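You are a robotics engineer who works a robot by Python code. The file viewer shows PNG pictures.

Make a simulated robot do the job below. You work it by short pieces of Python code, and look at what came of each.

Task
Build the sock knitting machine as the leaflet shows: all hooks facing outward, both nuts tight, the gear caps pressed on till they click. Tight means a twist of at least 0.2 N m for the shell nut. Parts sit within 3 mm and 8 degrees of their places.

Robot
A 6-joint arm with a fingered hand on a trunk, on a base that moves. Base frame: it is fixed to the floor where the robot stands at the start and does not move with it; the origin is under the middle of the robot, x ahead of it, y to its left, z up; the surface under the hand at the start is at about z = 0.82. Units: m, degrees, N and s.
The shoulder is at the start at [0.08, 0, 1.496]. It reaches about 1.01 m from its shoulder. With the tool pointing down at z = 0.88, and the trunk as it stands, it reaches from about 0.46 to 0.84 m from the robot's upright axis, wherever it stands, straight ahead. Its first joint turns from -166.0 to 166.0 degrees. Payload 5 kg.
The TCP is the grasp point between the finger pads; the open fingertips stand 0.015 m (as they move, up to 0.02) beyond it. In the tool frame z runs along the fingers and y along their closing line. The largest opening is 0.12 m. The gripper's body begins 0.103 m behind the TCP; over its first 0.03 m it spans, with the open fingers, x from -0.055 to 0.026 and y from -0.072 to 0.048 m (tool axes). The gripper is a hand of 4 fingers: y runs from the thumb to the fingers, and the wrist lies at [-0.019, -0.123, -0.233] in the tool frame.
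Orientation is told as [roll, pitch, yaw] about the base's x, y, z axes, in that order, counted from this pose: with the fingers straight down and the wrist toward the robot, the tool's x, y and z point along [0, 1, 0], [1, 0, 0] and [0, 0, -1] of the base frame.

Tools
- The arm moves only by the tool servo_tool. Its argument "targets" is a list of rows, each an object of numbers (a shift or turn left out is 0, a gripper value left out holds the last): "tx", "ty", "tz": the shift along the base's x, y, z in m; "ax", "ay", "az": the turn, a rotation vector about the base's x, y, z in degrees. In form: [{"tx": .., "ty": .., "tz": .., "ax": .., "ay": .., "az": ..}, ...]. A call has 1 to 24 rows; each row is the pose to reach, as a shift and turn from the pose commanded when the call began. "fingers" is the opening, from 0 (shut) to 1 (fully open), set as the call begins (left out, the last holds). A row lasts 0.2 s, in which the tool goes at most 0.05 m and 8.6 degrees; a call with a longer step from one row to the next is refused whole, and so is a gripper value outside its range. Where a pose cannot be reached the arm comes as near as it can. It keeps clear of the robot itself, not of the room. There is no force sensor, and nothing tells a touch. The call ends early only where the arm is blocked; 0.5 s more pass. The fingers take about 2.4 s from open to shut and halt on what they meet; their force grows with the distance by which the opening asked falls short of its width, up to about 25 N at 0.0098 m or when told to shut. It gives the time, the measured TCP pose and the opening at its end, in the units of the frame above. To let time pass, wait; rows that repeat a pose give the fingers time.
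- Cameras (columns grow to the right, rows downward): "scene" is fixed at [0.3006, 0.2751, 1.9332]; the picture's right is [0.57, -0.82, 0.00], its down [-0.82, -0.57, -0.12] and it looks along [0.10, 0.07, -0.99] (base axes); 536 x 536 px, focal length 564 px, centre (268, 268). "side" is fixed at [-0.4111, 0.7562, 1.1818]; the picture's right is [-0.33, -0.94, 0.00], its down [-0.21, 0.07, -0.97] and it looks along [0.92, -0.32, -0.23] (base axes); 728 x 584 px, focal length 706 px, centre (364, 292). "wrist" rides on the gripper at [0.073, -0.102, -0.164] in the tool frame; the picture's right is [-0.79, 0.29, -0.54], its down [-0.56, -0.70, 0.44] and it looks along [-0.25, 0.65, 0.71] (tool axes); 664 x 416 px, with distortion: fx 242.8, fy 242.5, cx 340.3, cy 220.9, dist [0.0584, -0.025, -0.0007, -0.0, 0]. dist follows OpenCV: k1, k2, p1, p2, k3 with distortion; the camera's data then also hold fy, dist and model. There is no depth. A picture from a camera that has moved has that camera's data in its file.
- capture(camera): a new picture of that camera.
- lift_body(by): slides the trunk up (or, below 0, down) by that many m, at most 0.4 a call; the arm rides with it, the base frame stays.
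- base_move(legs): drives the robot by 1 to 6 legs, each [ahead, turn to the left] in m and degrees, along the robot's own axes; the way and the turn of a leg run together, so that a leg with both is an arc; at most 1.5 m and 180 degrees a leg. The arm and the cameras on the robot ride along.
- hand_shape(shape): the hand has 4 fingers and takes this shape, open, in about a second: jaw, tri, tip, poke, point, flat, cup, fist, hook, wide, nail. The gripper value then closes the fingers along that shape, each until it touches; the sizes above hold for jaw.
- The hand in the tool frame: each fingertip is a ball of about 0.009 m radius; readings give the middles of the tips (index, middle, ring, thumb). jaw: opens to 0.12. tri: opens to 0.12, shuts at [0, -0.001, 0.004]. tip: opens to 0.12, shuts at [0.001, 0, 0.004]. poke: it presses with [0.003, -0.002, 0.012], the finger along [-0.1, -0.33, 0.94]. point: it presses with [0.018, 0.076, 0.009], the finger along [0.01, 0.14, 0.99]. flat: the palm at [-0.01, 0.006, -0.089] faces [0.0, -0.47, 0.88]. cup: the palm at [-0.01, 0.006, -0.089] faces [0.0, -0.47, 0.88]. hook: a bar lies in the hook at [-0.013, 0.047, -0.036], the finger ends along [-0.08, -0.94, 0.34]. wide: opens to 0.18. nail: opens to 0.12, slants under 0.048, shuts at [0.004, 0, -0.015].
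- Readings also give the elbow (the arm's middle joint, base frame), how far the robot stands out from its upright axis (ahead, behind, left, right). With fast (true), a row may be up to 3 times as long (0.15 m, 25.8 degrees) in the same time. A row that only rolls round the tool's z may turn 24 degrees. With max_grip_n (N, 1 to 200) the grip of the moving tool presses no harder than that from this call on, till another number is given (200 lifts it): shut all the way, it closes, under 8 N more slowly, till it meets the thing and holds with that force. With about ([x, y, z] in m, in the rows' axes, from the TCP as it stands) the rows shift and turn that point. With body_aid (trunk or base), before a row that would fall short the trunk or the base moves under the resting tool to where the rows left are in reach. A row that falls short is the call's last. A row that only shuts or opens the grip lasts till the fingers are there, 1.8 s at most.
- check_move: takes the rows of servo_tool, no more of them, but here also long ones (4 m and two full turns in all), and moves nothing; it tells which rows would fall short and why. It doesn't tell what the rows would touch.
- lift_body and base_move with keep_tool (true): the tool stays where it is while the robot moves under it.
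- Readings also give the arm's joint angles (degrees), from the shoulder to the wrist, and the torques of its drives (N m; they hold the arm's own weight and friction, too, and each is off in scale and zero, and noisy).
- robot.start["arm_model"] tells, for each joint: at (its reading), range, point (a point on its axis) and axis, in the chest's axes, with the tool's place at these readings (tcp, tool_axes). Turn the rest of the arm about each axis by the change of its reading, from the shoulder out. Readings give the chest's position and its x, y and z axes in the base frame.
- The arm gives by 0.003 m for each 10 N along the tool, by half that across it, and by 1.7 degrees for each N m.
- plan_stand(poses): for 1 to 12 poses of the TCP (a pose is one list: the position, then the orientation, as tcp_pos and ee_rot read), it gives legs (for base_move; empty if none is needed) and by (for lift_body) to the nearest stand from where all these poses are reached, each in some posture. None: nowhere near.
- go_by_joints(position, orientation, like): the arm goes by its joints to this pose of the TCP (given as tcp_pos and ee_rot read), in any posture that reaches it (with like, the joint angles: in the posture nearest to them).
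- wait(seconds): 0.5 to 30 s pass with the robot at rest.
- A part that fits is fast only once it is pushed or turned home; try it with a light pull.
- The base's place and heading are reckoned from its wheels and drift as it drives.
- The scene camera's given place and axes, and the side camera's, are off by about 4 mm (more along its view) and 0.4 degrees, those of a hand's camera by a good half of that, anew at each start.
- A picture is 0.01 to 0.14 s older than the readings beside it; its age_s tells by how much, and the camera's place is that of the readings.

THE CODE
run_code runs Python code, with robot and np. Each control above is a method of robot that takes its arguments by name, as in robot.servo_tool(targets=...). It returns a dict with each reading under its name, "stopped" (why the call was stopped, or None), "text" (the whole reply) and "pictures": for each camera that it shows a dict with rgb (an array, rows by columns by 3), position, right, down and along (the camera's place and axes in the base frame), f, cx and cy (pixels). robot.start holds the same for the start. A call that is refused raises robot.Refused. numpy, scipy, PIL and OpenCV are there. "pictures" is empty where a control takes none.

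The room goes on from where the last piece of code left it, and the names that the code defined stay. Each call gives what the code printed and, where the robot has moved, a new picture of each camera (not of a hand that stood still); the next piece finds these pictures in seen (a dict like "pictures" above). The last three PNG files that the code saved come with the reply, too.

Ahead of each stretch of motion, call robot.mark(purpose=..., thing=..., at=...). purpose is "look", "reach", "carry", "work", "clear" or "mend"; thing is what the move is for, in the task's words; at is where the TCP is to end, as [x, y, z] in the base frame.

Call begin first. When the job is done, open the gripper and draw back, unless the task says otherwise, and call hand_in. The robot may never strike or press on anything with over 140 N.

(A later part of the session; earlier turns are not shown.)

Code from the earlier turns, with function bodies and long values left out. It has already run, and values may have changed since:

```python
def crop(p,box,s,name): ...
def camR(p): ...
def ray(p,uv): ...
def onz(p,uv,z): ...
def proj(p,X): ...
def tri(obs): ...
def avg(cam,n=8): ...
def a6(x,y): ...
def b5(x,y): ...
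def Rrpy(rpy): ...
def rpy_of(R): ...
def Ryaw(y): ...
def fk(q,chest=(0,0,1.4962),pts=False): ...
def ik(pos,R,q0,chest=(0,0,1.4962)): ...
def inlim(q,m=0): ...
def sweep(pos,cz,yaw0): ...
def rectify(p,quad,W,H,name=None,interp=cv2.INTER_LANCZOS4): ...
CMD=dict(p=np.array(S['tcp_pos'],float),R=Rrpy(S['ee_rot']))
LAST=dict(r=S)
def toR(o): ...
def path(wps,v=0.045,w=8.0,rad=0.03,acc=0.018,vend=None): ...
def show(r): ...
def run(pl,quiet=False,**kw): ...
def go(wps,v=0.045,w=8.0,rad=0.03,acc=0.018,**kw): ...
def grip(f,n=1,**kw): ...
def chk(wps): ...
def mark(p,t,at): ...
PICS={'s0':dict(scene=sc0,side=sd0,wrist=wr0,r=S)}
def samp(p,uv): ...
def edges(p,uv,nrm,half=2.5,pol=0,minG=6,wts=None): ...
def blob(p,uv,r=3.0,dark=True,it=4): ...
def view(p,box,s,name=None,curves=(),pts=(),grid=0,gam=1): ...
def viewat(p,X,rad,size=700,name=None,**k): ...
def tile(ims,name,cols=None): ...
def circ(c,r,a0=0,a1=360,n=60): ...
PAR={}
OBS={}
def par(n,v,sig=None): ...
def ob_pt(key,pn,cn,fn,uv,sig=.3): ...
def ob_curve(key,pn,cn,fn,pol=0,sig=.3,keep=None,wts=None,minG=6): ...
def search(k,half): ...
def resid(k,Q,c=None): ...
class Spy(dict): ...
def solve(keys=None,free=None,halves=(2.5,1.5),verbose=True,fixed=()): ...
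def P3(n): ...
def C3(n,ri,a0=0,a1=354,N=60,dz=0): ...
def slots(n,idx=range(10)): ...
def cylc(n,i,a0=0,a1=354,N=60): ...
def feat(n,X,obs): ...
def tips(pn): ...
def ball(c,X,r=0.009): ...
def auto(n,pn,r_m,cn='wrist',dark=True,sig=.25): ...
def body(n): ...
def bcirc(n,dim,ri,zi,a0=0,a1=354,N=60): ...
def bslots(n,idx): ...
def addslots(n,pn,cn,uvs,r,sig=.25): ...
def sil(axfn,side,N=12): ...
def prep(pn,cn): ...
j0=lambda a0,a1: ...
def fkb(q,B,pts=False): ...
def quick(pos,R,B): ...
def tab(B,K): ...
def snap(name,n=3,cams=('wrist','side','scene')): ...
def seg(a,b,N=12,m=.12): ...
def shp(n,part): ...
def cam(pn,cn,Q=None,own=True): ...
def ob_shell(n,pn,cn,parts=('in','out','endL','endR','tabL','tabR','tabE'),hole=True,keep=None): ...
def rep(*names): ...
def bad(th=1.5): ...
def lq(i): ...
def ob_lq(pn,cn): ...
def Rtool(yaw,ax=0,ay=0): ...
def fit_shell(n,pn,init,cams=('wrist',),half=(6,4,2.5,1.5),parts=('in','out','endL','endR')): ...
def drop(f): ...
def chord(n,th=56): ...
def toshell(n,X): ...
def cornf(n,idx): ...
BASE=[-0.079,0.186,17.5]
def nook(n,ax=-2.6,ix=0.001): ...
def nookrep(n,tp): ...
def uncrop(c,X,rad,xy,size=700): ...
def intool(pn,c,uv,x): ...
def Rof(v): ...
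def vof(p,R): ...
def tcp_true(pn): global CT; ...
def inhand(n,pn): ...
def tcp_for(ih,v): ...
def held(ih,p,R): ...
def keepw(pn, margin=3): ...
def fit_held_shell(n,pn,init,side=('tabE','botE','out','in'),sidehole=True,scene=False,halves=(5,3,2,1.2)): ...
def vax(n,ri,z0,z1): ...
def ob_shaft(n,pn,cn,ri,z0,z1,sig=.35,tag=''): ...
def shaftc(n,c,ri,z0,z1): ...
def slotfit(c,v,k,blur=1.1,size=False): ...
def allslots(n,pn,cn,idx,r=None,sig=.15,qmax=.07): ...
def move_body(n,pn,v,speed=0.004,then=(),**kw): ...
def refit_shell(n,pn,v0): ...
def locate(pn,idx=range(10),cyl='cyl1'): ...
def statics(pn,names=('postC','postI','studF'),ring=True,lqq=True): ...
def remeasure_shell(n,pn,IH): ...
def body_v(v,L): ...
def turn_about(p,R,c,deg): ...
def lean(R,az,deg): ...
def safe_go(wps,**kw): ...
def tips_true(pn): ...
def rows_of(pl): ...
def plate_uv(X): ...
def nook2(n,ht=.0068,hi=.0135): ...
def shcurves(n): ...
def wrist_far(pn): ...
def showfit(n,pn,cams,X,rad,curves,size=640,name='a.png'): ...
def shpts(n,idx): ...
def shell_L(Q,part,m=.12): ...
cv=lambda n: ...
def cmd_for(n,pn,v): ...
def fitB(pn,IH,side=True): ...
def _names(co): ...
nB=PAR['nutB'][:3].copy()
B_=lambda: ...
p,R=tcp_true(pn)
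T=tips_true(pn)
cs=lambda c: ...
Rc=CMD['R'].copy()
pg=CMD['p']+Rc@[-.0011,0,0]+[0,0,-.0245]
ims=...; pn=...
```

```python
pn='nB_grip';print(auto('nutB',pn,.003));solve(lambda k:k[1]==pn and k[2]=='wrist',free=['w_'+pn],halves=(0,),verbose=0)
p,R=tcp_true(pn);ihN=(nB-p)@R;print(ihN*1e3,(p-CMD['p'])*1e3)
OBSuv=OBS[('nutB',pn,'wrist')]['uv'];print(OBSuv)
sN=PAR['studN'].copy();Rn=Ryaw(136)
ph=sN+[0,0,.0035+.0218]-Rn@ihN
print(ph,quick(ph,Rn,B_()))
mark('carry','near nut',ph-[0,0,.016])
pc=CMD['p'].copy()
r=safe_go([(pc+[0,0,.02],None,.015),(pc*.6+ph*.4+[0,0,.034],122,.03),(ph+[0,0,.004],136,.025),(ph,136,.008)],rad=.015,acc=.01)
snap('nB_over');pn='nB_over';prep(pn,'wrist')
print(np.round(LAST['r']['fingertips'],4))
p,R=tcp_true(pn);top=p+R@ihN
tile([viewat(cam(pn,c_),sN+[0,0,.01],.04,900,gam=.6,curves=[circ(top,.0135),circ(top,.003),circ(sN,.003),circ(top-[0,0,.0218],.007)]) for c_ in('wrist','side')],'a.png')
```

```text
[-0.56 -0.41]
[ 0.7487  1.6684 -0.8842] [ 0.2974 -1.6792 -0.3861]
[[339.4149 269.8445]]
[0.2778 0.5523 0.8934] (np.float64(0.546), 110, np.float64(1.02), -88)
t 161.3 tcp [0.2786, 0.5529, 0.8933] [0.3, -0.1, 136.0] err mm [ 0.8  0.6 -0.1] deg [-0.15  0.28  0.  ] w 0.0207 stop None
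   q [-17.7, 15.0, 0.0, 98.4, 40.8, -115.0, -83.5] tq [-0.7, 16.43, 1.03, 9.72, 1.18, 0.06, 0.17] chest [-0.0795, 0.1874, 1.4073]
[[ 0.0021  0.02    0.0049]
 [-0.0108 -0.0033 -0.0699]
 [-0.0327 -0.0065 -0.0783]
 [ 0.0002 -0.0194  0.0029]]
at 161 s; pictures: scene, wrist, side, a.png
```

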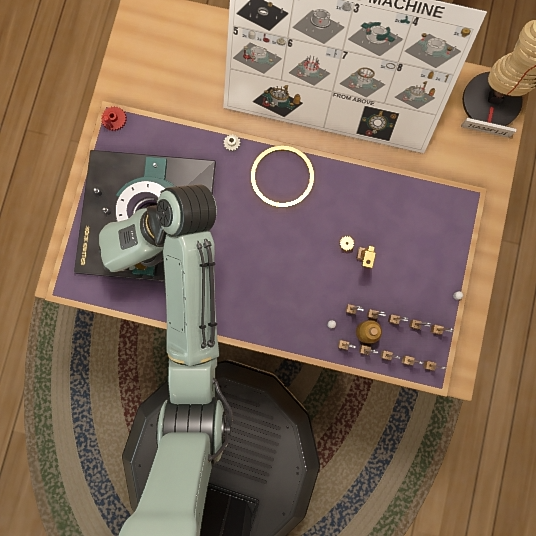

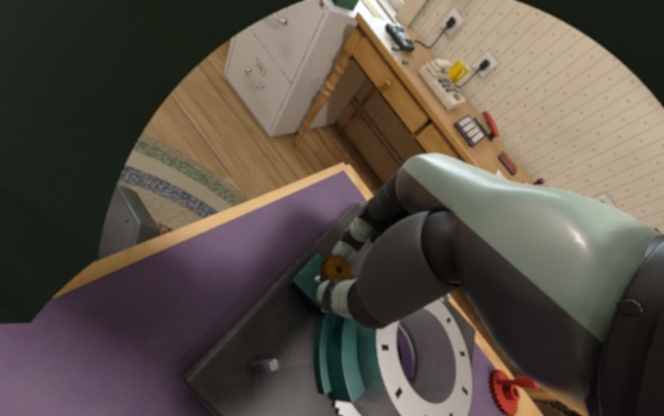

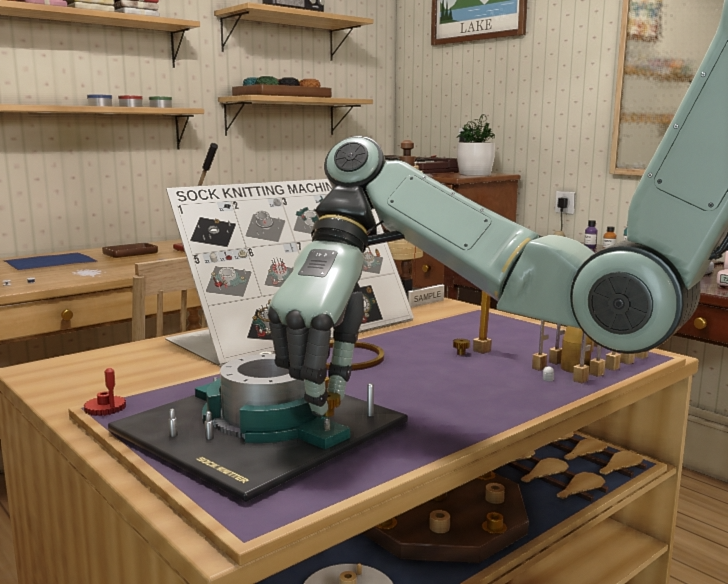

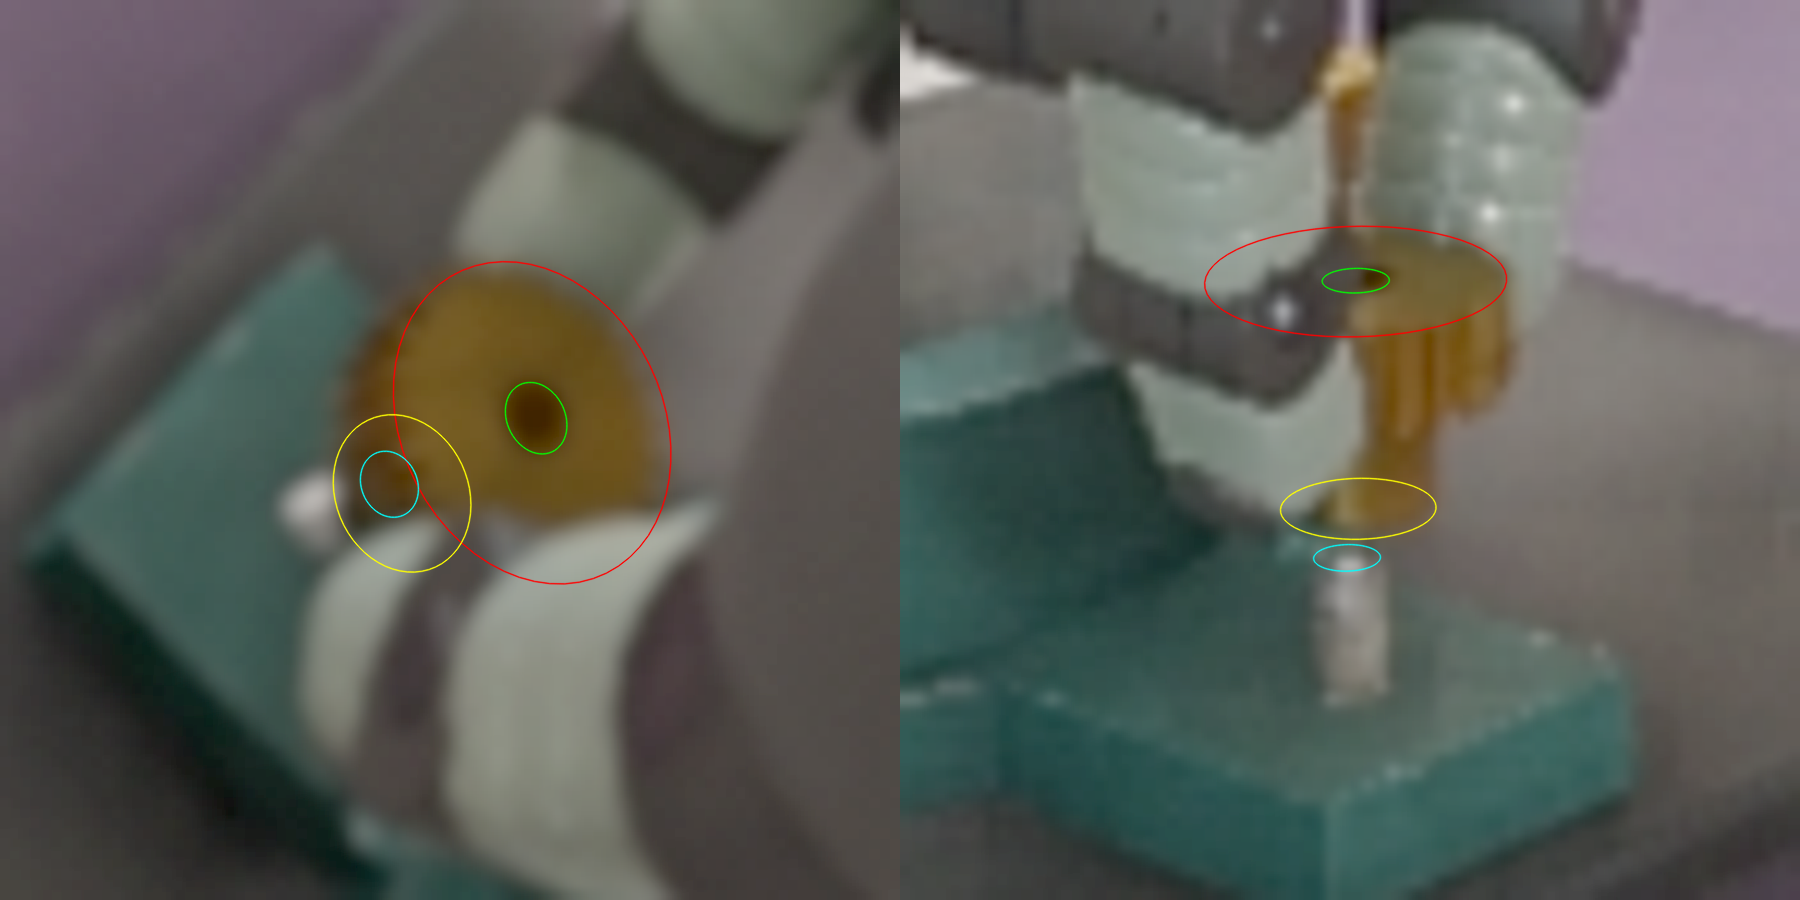

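```python
def wloc(pn,marks=('pin',),idx=range(10),verbose=True):
    prep(pn,'wrist')
    for _ in range(2):
        t=allslots('cyl2',pn,'wrist',idx);solve(lambda k:k[1]==pn and k[0]=='cyl2slots',free=['w_'+pn],halves=(0,),verbose=0)
    o=[auto(m,pn,.0025,dark=False,sig=.5) for m in marks]
    solve(lambda k:k[1]==pn and k[2]=='wrist' and k[0] in ('cyl2slots',)+tuple(marks),free=['w_'+pn],halves=(0,),verbose=0)
    p,R=tcp_true(pn)
    if verbose: print(t,o,'\ntrue-read',np.round((p-PICS[pn]['r']['tcp_pos'])*1e3,2),'true-cmd',np.round((p-PICS[pn]['cmd'][0])*1e3,2))
wloc(pn)
p,R=tcp_true(pn);top=p+R@ihN;c=cam(pn,'wrist');u=blob(c,proj(c,top),5);print(u,proj(c,top))
top2=onz(c,u,top[2]);print((top-sN)*1e3,(top2-sN)*1e3)
tile([viewat(cam(pn,c_),sN+[0,0,.01],.03,900,gam=.6,grid=5,curves=[circ(top2,.0135),circ(top2,.003),circ(sN,.003),circ(top2-[0,0,.0218],.007),circ(sN-[0,0,.0125],.003)]) for c_ in('wrist','side')],'a.png')
viewat(cam('shB_rel','side'),sN+[0,0,.01],.03,900,'b.png',gam=.6,grid=5,curves=[circ(sN,.003),circ(sN-[0,0,.0125],.003)]);
```

```text
0:(-0.05,0.05 q0.02) 1:(-0.02,0.01 q0.02) 2:(0.01,0.09 q0.03) 3:(-3.29,2.46 q0.31) 4:(9.00,-1.14 q413.43) 5:(-1.71,-0.32 q1.47) 6:(-0.10,0.02 q0.03) 7:(-0.07,-0.07 q0.02) 8:(0.13,0.14 q0.01) 9:(0.04,-0.18 q0.01) [array([-0.5 , -1.43])] 
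true-read [ 1.11 -1.84  0.27] true-cmd [ 1.93 -1.22  0.17]
[339.3085 269.6106] [339.4451 269.8657]
[ 1.9341 -1.2177 25.4735] [ 1.6997 -1.2635 25.4735]
at 161 s; pictures: a.png, b.png
```

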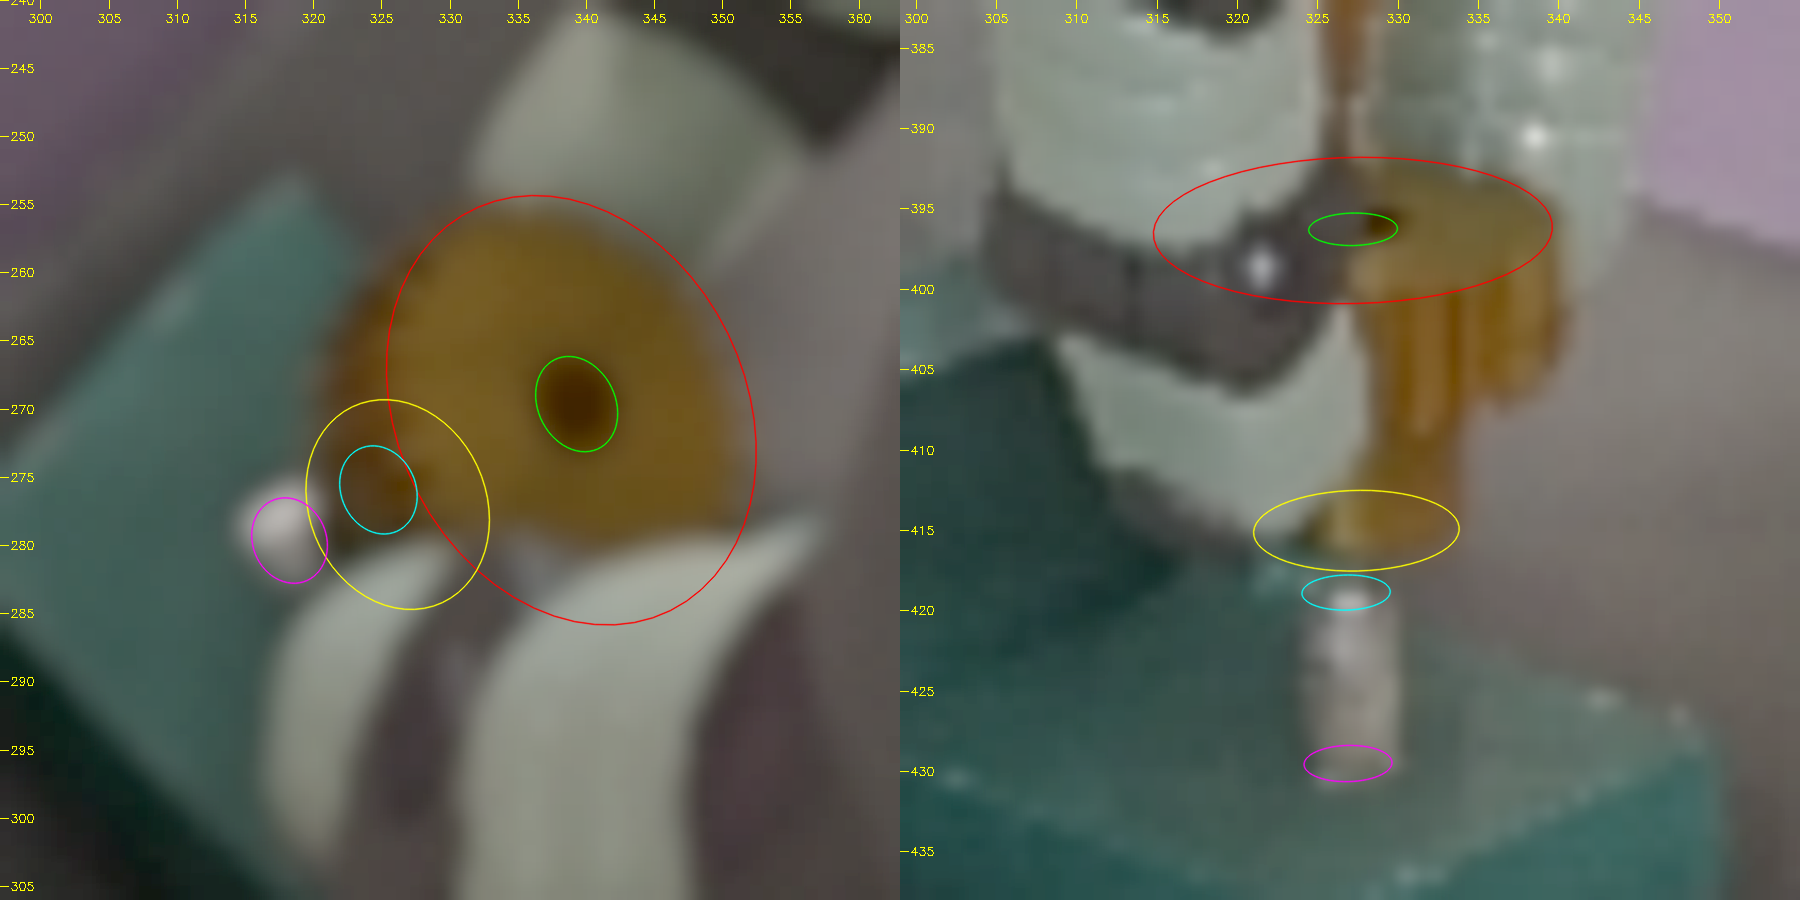

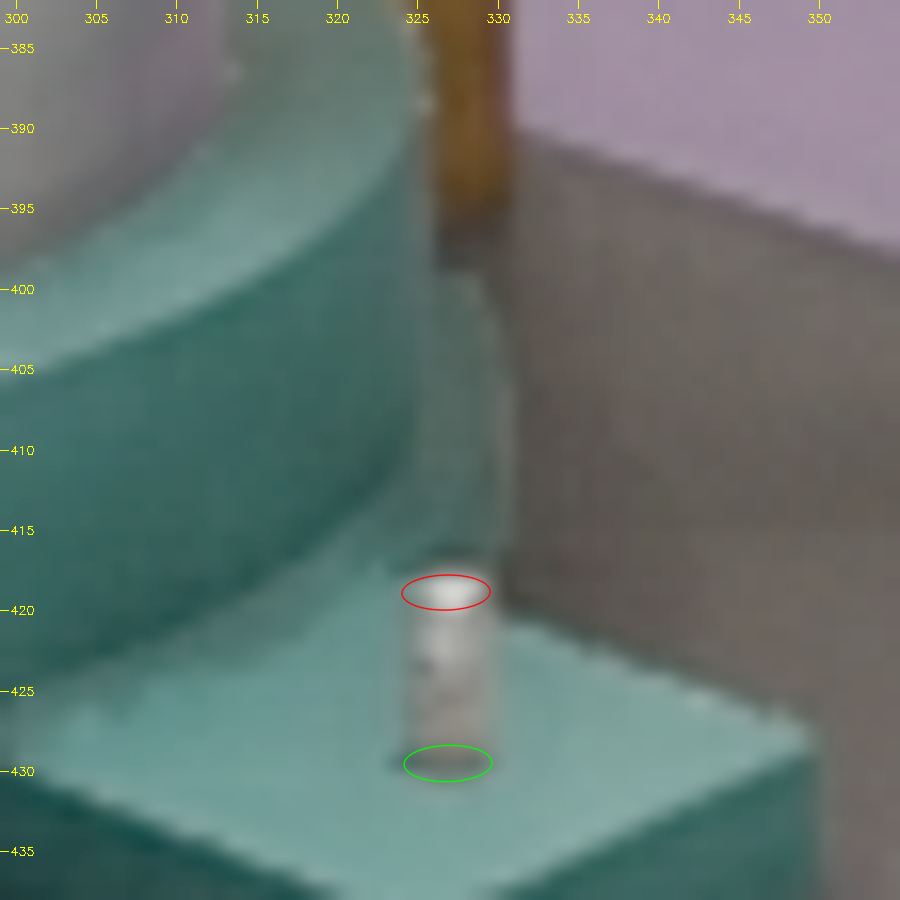

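```python
pc=CMD['p'].copy();Rc=CMD['R'].copy();sh=np.array([-.002,.0013,0])
r=run([(pc+sh*.6,Rc),(pc+sh+[0,0,-.0007],Rc),(pc+sh+[0,0,-.002],Rc),(pc+sh+[0,0,-.004],Rc),(pc+sh+[0,0,-.006],Rc),(pc+sh+[0,0,-.0075],Rc)])
def nutlook(name,sN,ih,marks=('pin',),show_=True):
    snap(name,2,('wrist','side'));pn=name;wloc(pn,marks,verbose=False)
    p,R=tcp_true(pn);top=p+R@ih;c=cam(pn,'wrist');u=blob(c,proj(c,top),5);top2=onz(c,u,top[2])
    print('true-cmd',np.round((p-CMD['p'])*1e3,2),'hole px',np.round(u,2),'pred',np.round(proj(c,top),2),'top-stud',np.round((top2-sN)*1e3,2),'tips',np.round(np.array(LAST['r']['fingertips'])[[0,3]]*1e3,1).tolist())
    if show_: tile([viewat(cam(pn,c_),sN+[0,0,.005],.035,800,gam=.6,grid=5,curves=[circ(top2,.0135),circ(top2,.003),circ(sN,.003),circ(top2-[0,0,.0218],.007),circ(sN-[0,0,.0125],.003)]) for c_ in('wrist','side')],'a.png')
    return top2
nutlook('nB_on',sN,ihN);
```

```text
t 162.8 tcp [0.2773, 0.5536, 0.8835] [0.3, -0.1, 135.9] err mm [ 1.5  0.  -2.4] deg [-0.15  0.28 -0.1 ] w 0.0207 stop None
   q [-18.1, 14.6, 0.0, 97.6, 40.4, -113.8, -84.0] tq [-0.01, 16.35, 0.87, 9.61, 1.24, 0.06, 0.15] chest [-0.0796, 0.1874, 1.4073]
true-cmd [ 1.79 -0.79 -0.26] hole px [338.88 269.26] pred [339.45 269.87] top-stud [-0.82  0.17 17.55] tips [[2.1, 20.0, 4.9], [1.1, -19.0, 3.7]]
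at 163 s; pictures: scene, wrist, side, a.png
```

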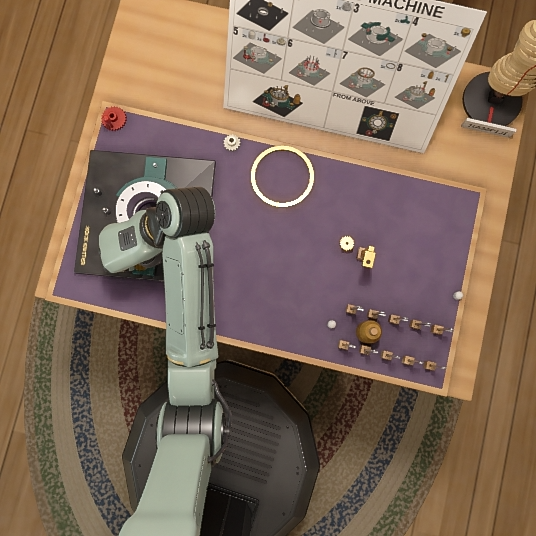

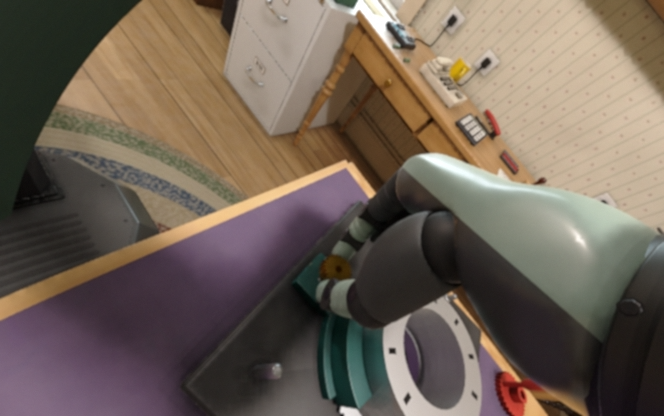

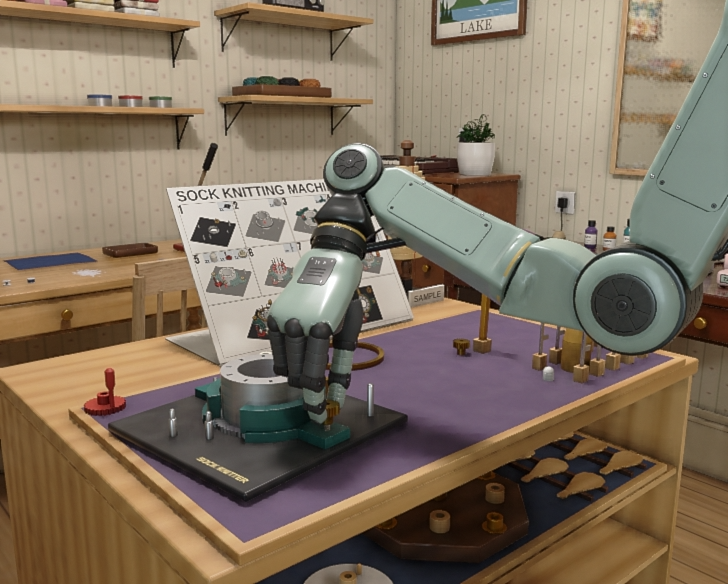

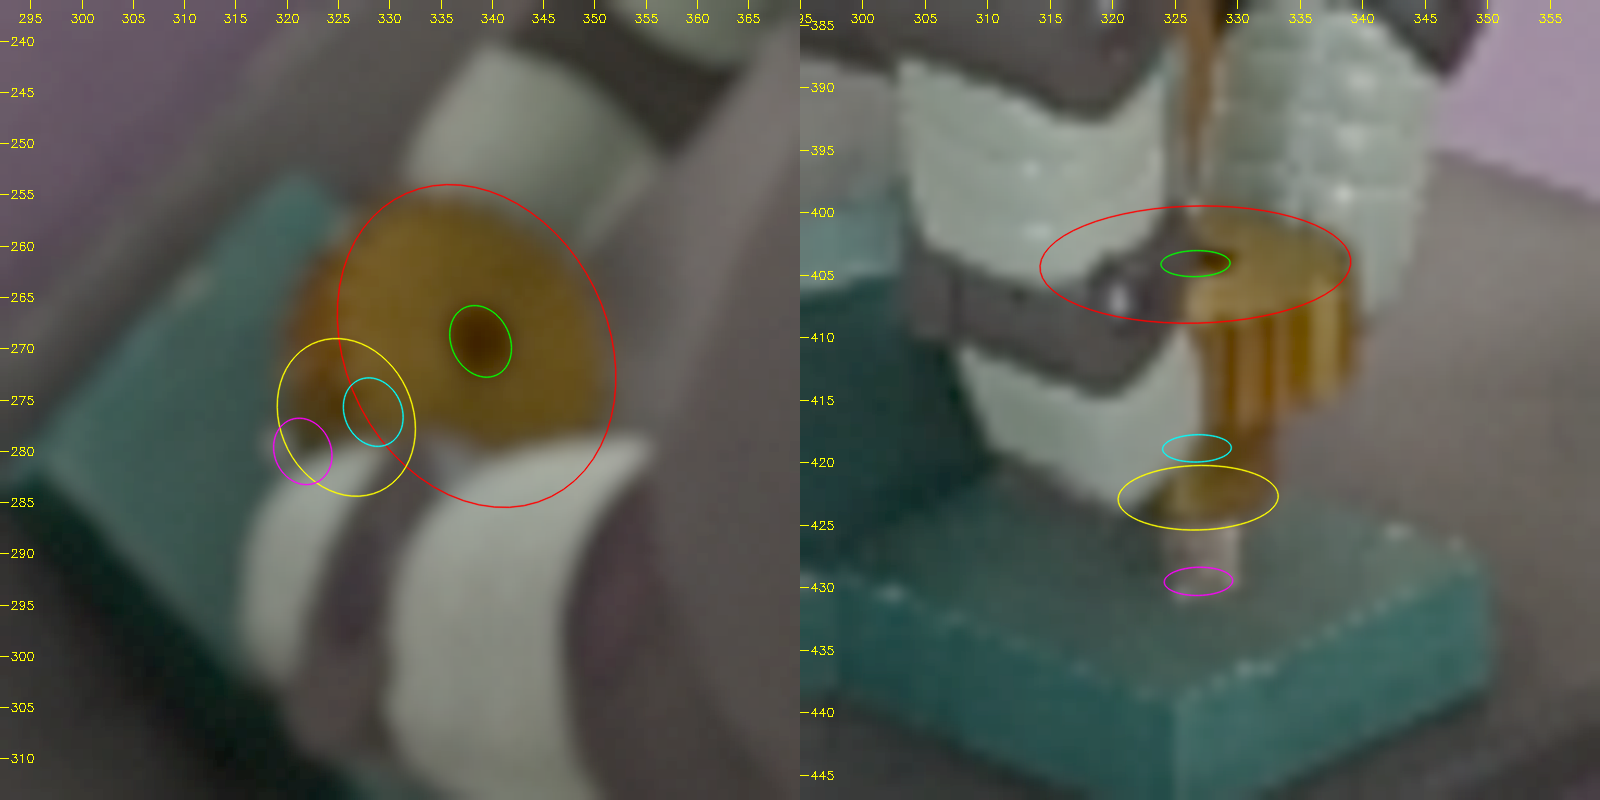

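```python
pc=CMD['p'].copy()
r=run([(pc+[0,0,-d],Rc) for d in(.0015,.003,.0045,.0055)])
nutlook('nB_on2',sN,ihN);
```

```text
t 163.9 tcp [0.2771, 0.5543, 0.8821] [0.1, -0.1, 135.9] err mm [1.3 0.7 1.7] deg [-0.    0.14 -0.1 ] w 0.0206 stop None
   q [-18.0, 14.4, 0.0, 97.1, 40.2, -113.2, -84.6] tq [-1.0, 14.61, 1.2, 8.39, 1.19, -0.53, 0.22] chest [-0.0795, 0.1874, 1.4074]
true-cmd [ 2.14 -0.93  1.11] hole px [339.56 269.51] pred [339.45 269.87] top-stud [-0.11  0.61 13.42] tips [[2.1, 20.0, 4.9], [1.1, -20.7, 4.7]]
at 164 s; pictures: scene, wrist, side, a.png
```

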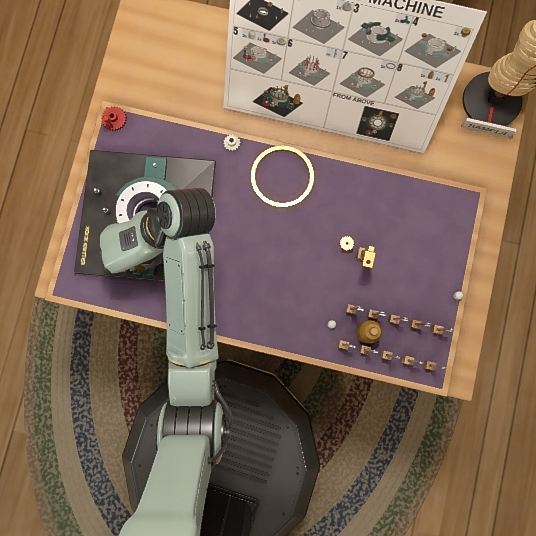

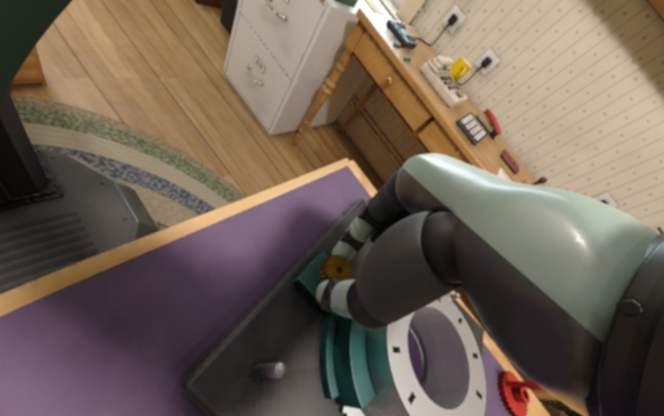

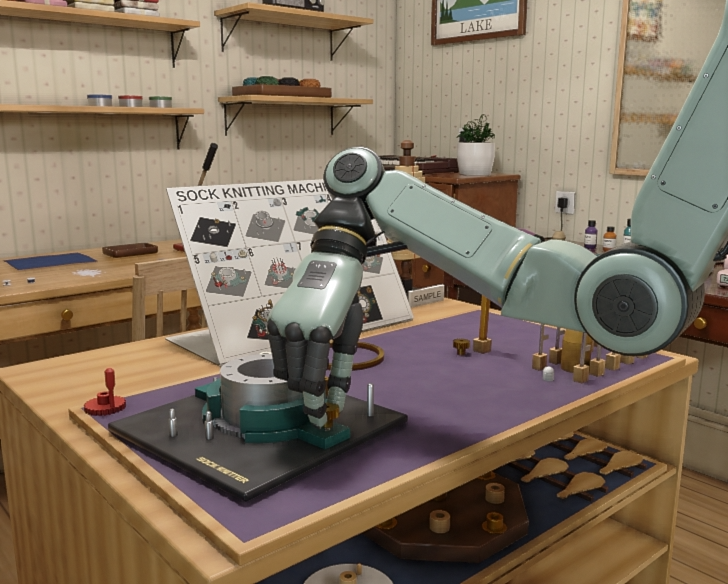

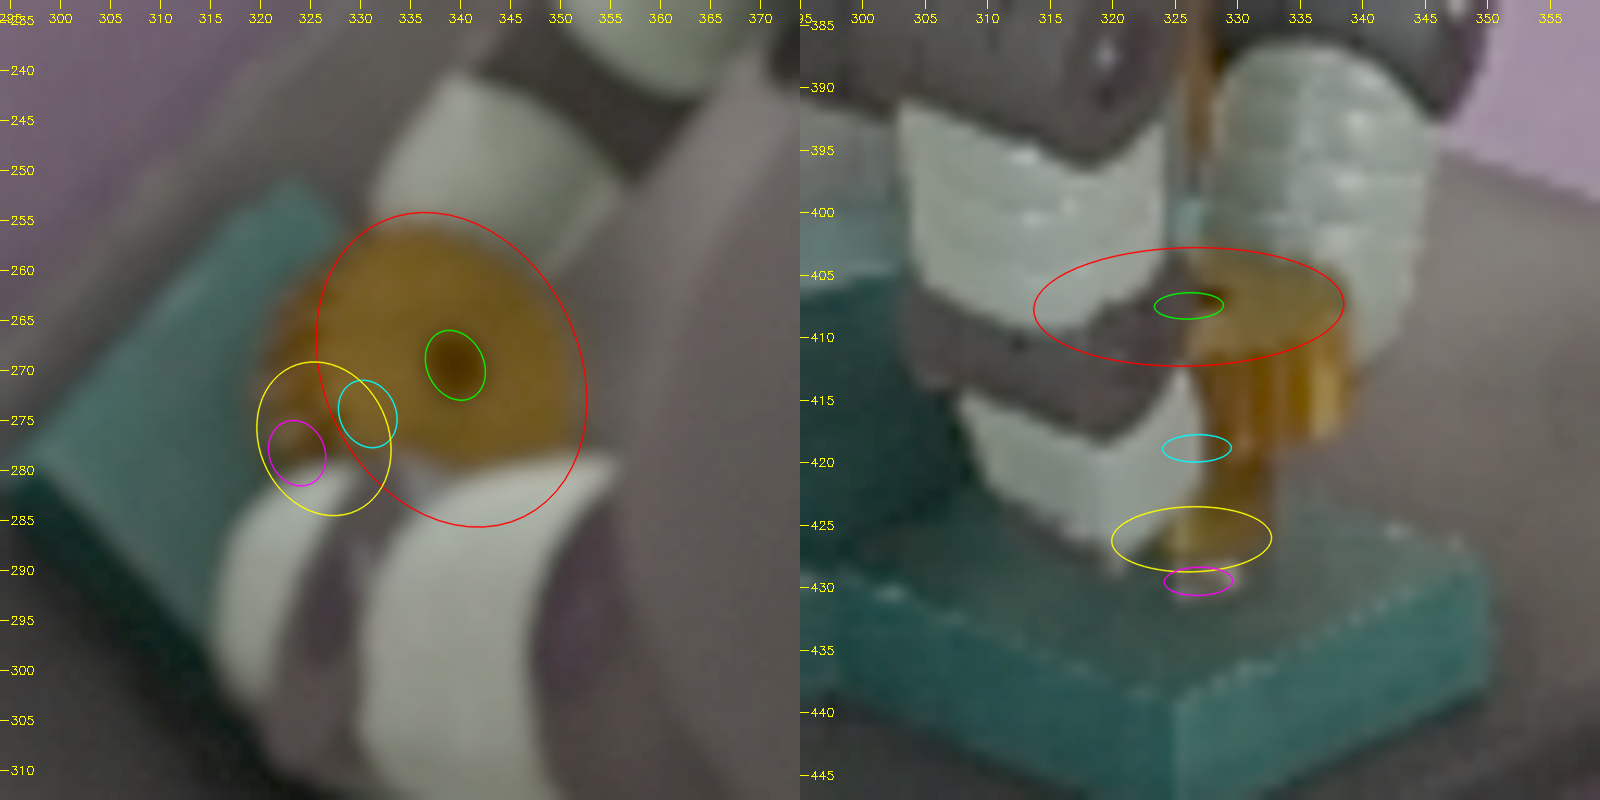

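```python
def stroke(piv,y0,y1,z0,z1,ih,step=12):
    """rows that turn the hand about the nut's axis"""
    n=max(2,int(np.ceil(abs(y1-y0)/step)));s=np.arange(1,n+1)/n;s=.5*s+.5*(1-np.cos(np.pi*s))/2 if n>3 else s
    out=[]
    for a in s:
        R=Ryaw(y0+(y1-y0)*a);p=np.r_[piv[:2],0]-R@np.r_[ih[:2],0];p[2]=z0+(z1-z0)*a;out.append((p,R))
    return out
pivN=CMD['p']+CMD['R']@ihN;zc=CMD['p'][2]
mark('work','near nut',stroke(pivN,136,76,zc,zc,ihN)[-1][0])
r=run(stroke(pivN,136,76,zc,zc,ihN,10),fingers=0,max_grip_n=22)
nutlook('nB_s1',sN,ihN,marks=());
```

```text
t 165.4 tcp [0.2754, 0.552, 0.8814] [0.3, 0.1, 76.1] err mm [ 1.  -0.4  1. ] deg [-0.02  0.32  0.1 ] w 0.0211 stop None
   q [-21.6, -2.2, 0.0, 117.8, 21.6, -85.2, -33.0] tq [-1.0, 8.96, 0.7, 10.49, 0.96, 0.34, 0.23] chest [-0.0797, 0.1873, 1.4073]
true-cmd [ 1.82 -1.33  0.6 ] hole px [340.76 269.8 ] pred [339.45 269.87] top-stud [ 1.09  0.43 12.9 ] tips [[1.3, 19.4, 3.6], [-1.4, -17.7, 3.1]]
at 165 s; pictures: scene, wrist, side, a.png
```

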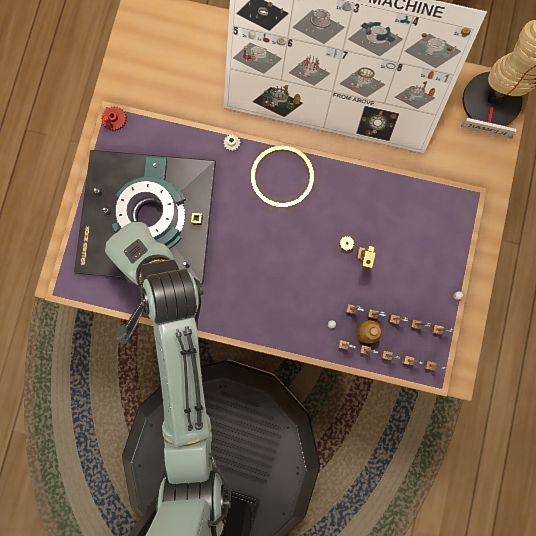

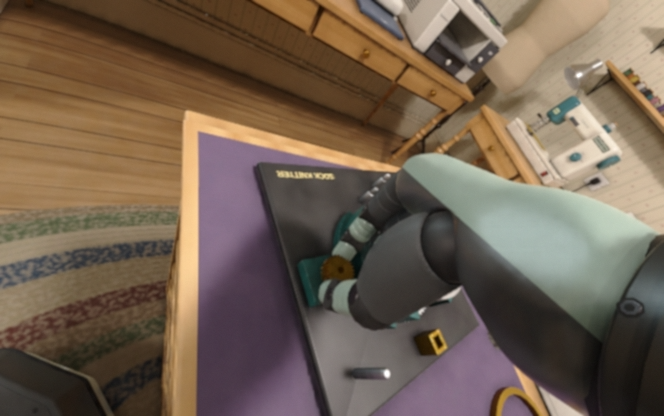

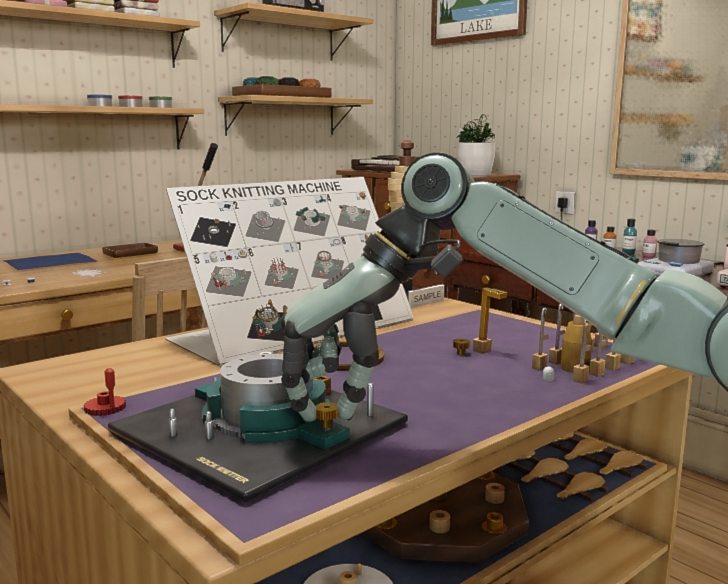

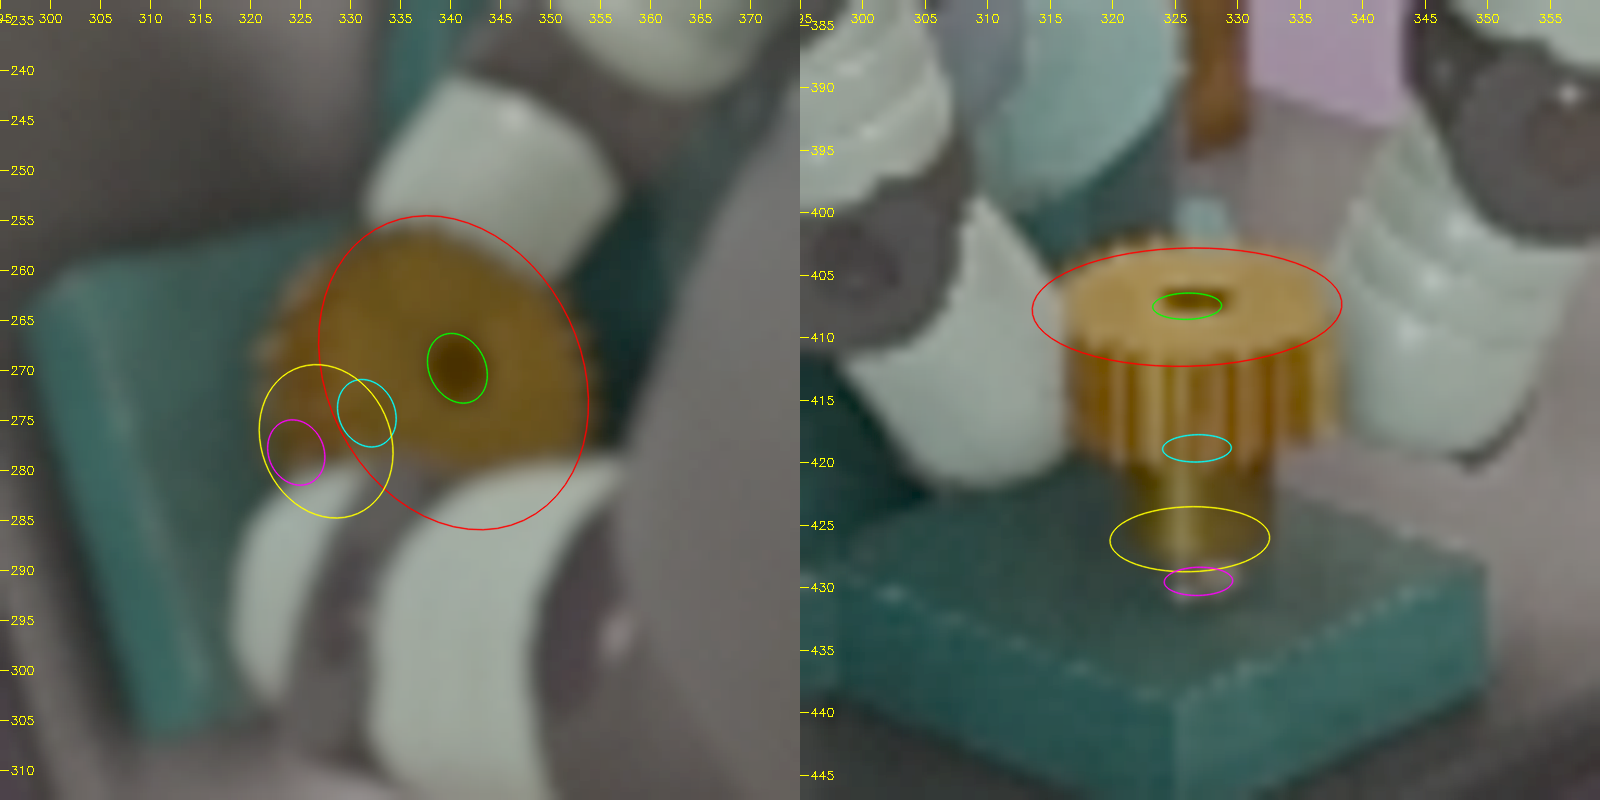

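```python
PICS['nB_s1']['side']=avg('side',6)
for pn in('nB_on','nB_on2','nB_s1'):
    a=PICS[pn]['side']['rgb'].astype(float)
    print(pn,'hole col329',np.round(a[403:412,328,0]).astype(int),' boss b-r',np.round((a[423:434,326:329,0]-a[423:434,326:329,2]).mean(1)).astype(int),'head',np.round((a[414:423,335:337,0]-a[414:423,335:337,2]).mean(1)).astype(int))
tile([view(cam(pn,'side'),(310,395,346,435),16,gam=.6,grid=5) for pn in('nB_on2','nB_s1')]+[view(cam('nB_s1','side'),(270,340,390,440),6.4,gam=.6,grid=10)],'a.png')
```

```text
nB_on hole col329 [31 43 89 90 93 70 61 62 62]  boss b-r [42 31 21 15 14 13 11  4 -3 -7 -8] head [52 34 18 11  8  8  8  8  4]
nB_on2 hole col329 [55 57 56 34 45 78 78 78 57]  boss b-r [40 45 47 44 34 21 12  5 -2 -7 -8] head [76 74 68 54 33 17 10  7  4]
nB_s1 hole col329 [118 125 126  65  66 121 122 120  93]  boss b-r [48 48 49 45 36 25 15  6 -3 -8 -9] head [68 66 62 49 30 16 10  8  4]
at 165 s; pictures: none, as the robot has not moved
```

```python
pn='nB_s1';T=tips_true(pn);cS=cam(pn,'side')
Cw=PAR['cyl2'][:3]
view(cS,(270,340,390,445),10,'a.png',gam=.6,grid=10,curves=[ball(cS,T[0]),ball(cS,T[3]),circ([*Cw[:2],.880],.0696,150,270),circ([*Cw[:2],.9053],.054)])
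print(T, np.linalg.norm(T[:,:2]-Cw[:2],axis=1))
```

```text
[[0.2796 0.5702 0.8774]
 [0.2862 0.5457 0.9512]
 [0.3065 0.5385 0.9589]
 [0.2733 0.5336 0.8779]] [0.0878 0.0938 0.0836 0.1114]
at 165 s; pictures: a.png
```

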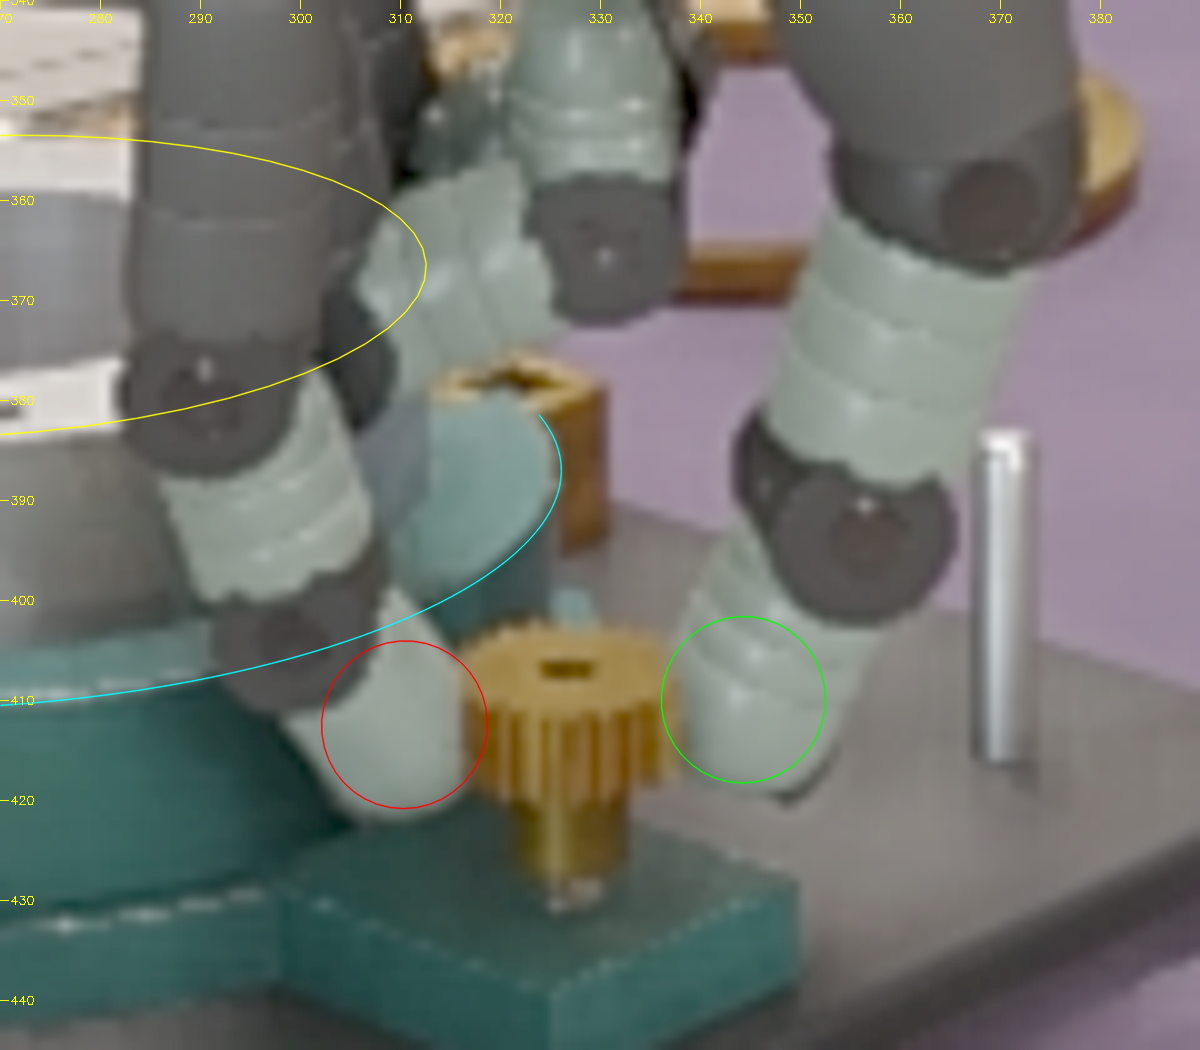

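```python
def nut_h(pn,u0,n=4):
    if n: PICS[pn]['side']=avg('side',n)
    return np.round(blob(PICS[pn]['side'],np.array(u0,float),3.2),2)
print(nut_h('nB_s1',(327,406.8),0))
ihN2=np.array([0.0002,0.0008,0])
def regrip_turn(piv,yA,yB,z,dz=-.001,force=22,op=.27,step=11,quiet=True):
    y0=rpy_of(CMD['R'])[2];z0=CMD['p'][2]
    grip(op,quiet=True)
    run(stroke(piv,y0,yA,z0,z,ihN2,16),quiet=True)
    grip(0,max_grip_n=force,quiet=True);a=np.array(LAST['r']['fingertips'])[[0,3]]*1e3;t0=LAST['r']['joint_torques'] if 'joint_torques' in LAST['r'] else None
    run(stroke(piv,yA,yB,z,z+dz,ihN2,step),quiet=quiet);b=np.array(LAST['r']['fingertips'])[[0,3]]*1e3
    print('tips',np.round(a,1).tolist(),'->',np.round(b,1).tolist(),'twist mm',round((b[0,0]-b[1,0])-(a[0,0]-a[1,0]),2))
print(LAST['r'].keys())
pivN=CMD['p']+CMD['R']@ihN2
mark('work','near nut',stroke(pivN,138,72,zc,zc,ihN2)[-1][0])
regrip_turn(pivN,138,72,zc+.002,-.0012,quiet=False)
snap('nB_s2',2,('wrist','side'));print(nut_h('nB_s2',(327,406.8)))
tile([view(cam(pn,'side'),(305,392,350,437),16,gam=.6,grid=5) for pn in('nB_s1','nB_s2')],'a.png')
```

```text
[326.73 406.98]
dict_keys(['stopped', 'text', 'time_s', 'tcp_pos', 'ee_rot', 'grip_width', 'shape', 'fingertips', 'joint angles', 'joint torques', 'elbow', "joints allow a turn about the tool's z of", 'trunk travel left (down, up)', 'robot x, y, heading', 'stands out', 'chest position', 'chest axes', 'pictures'])
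t 171.0 tcp [0.2755, 0.5537, 0.8825] [0.5, -0.2, 71.8] err mm [1.2 1.3 1.3] deg [ 0.35  0.41 -0.2 ] w 0.0206 stop None
   q [-22.7, -3.1, 0.0, 118.7, 18.9, -83.5, -28.3] tq [-0.92, 9.88, 1.0, 9.62, 0.33, 0.69, 0.15] chest [-0.0801, 0.1875, 1.4073]
tips [[2.2, 18.9, 5.5], [0.3, -19.7, 3.0]] -> [[0.6, 18.5, 5.2], [-0.3, -19.3, 2.7]] twist mm -1.0
[326.86 407.04]
at 171 s; pictures: scene, wrist, side, a.png
```

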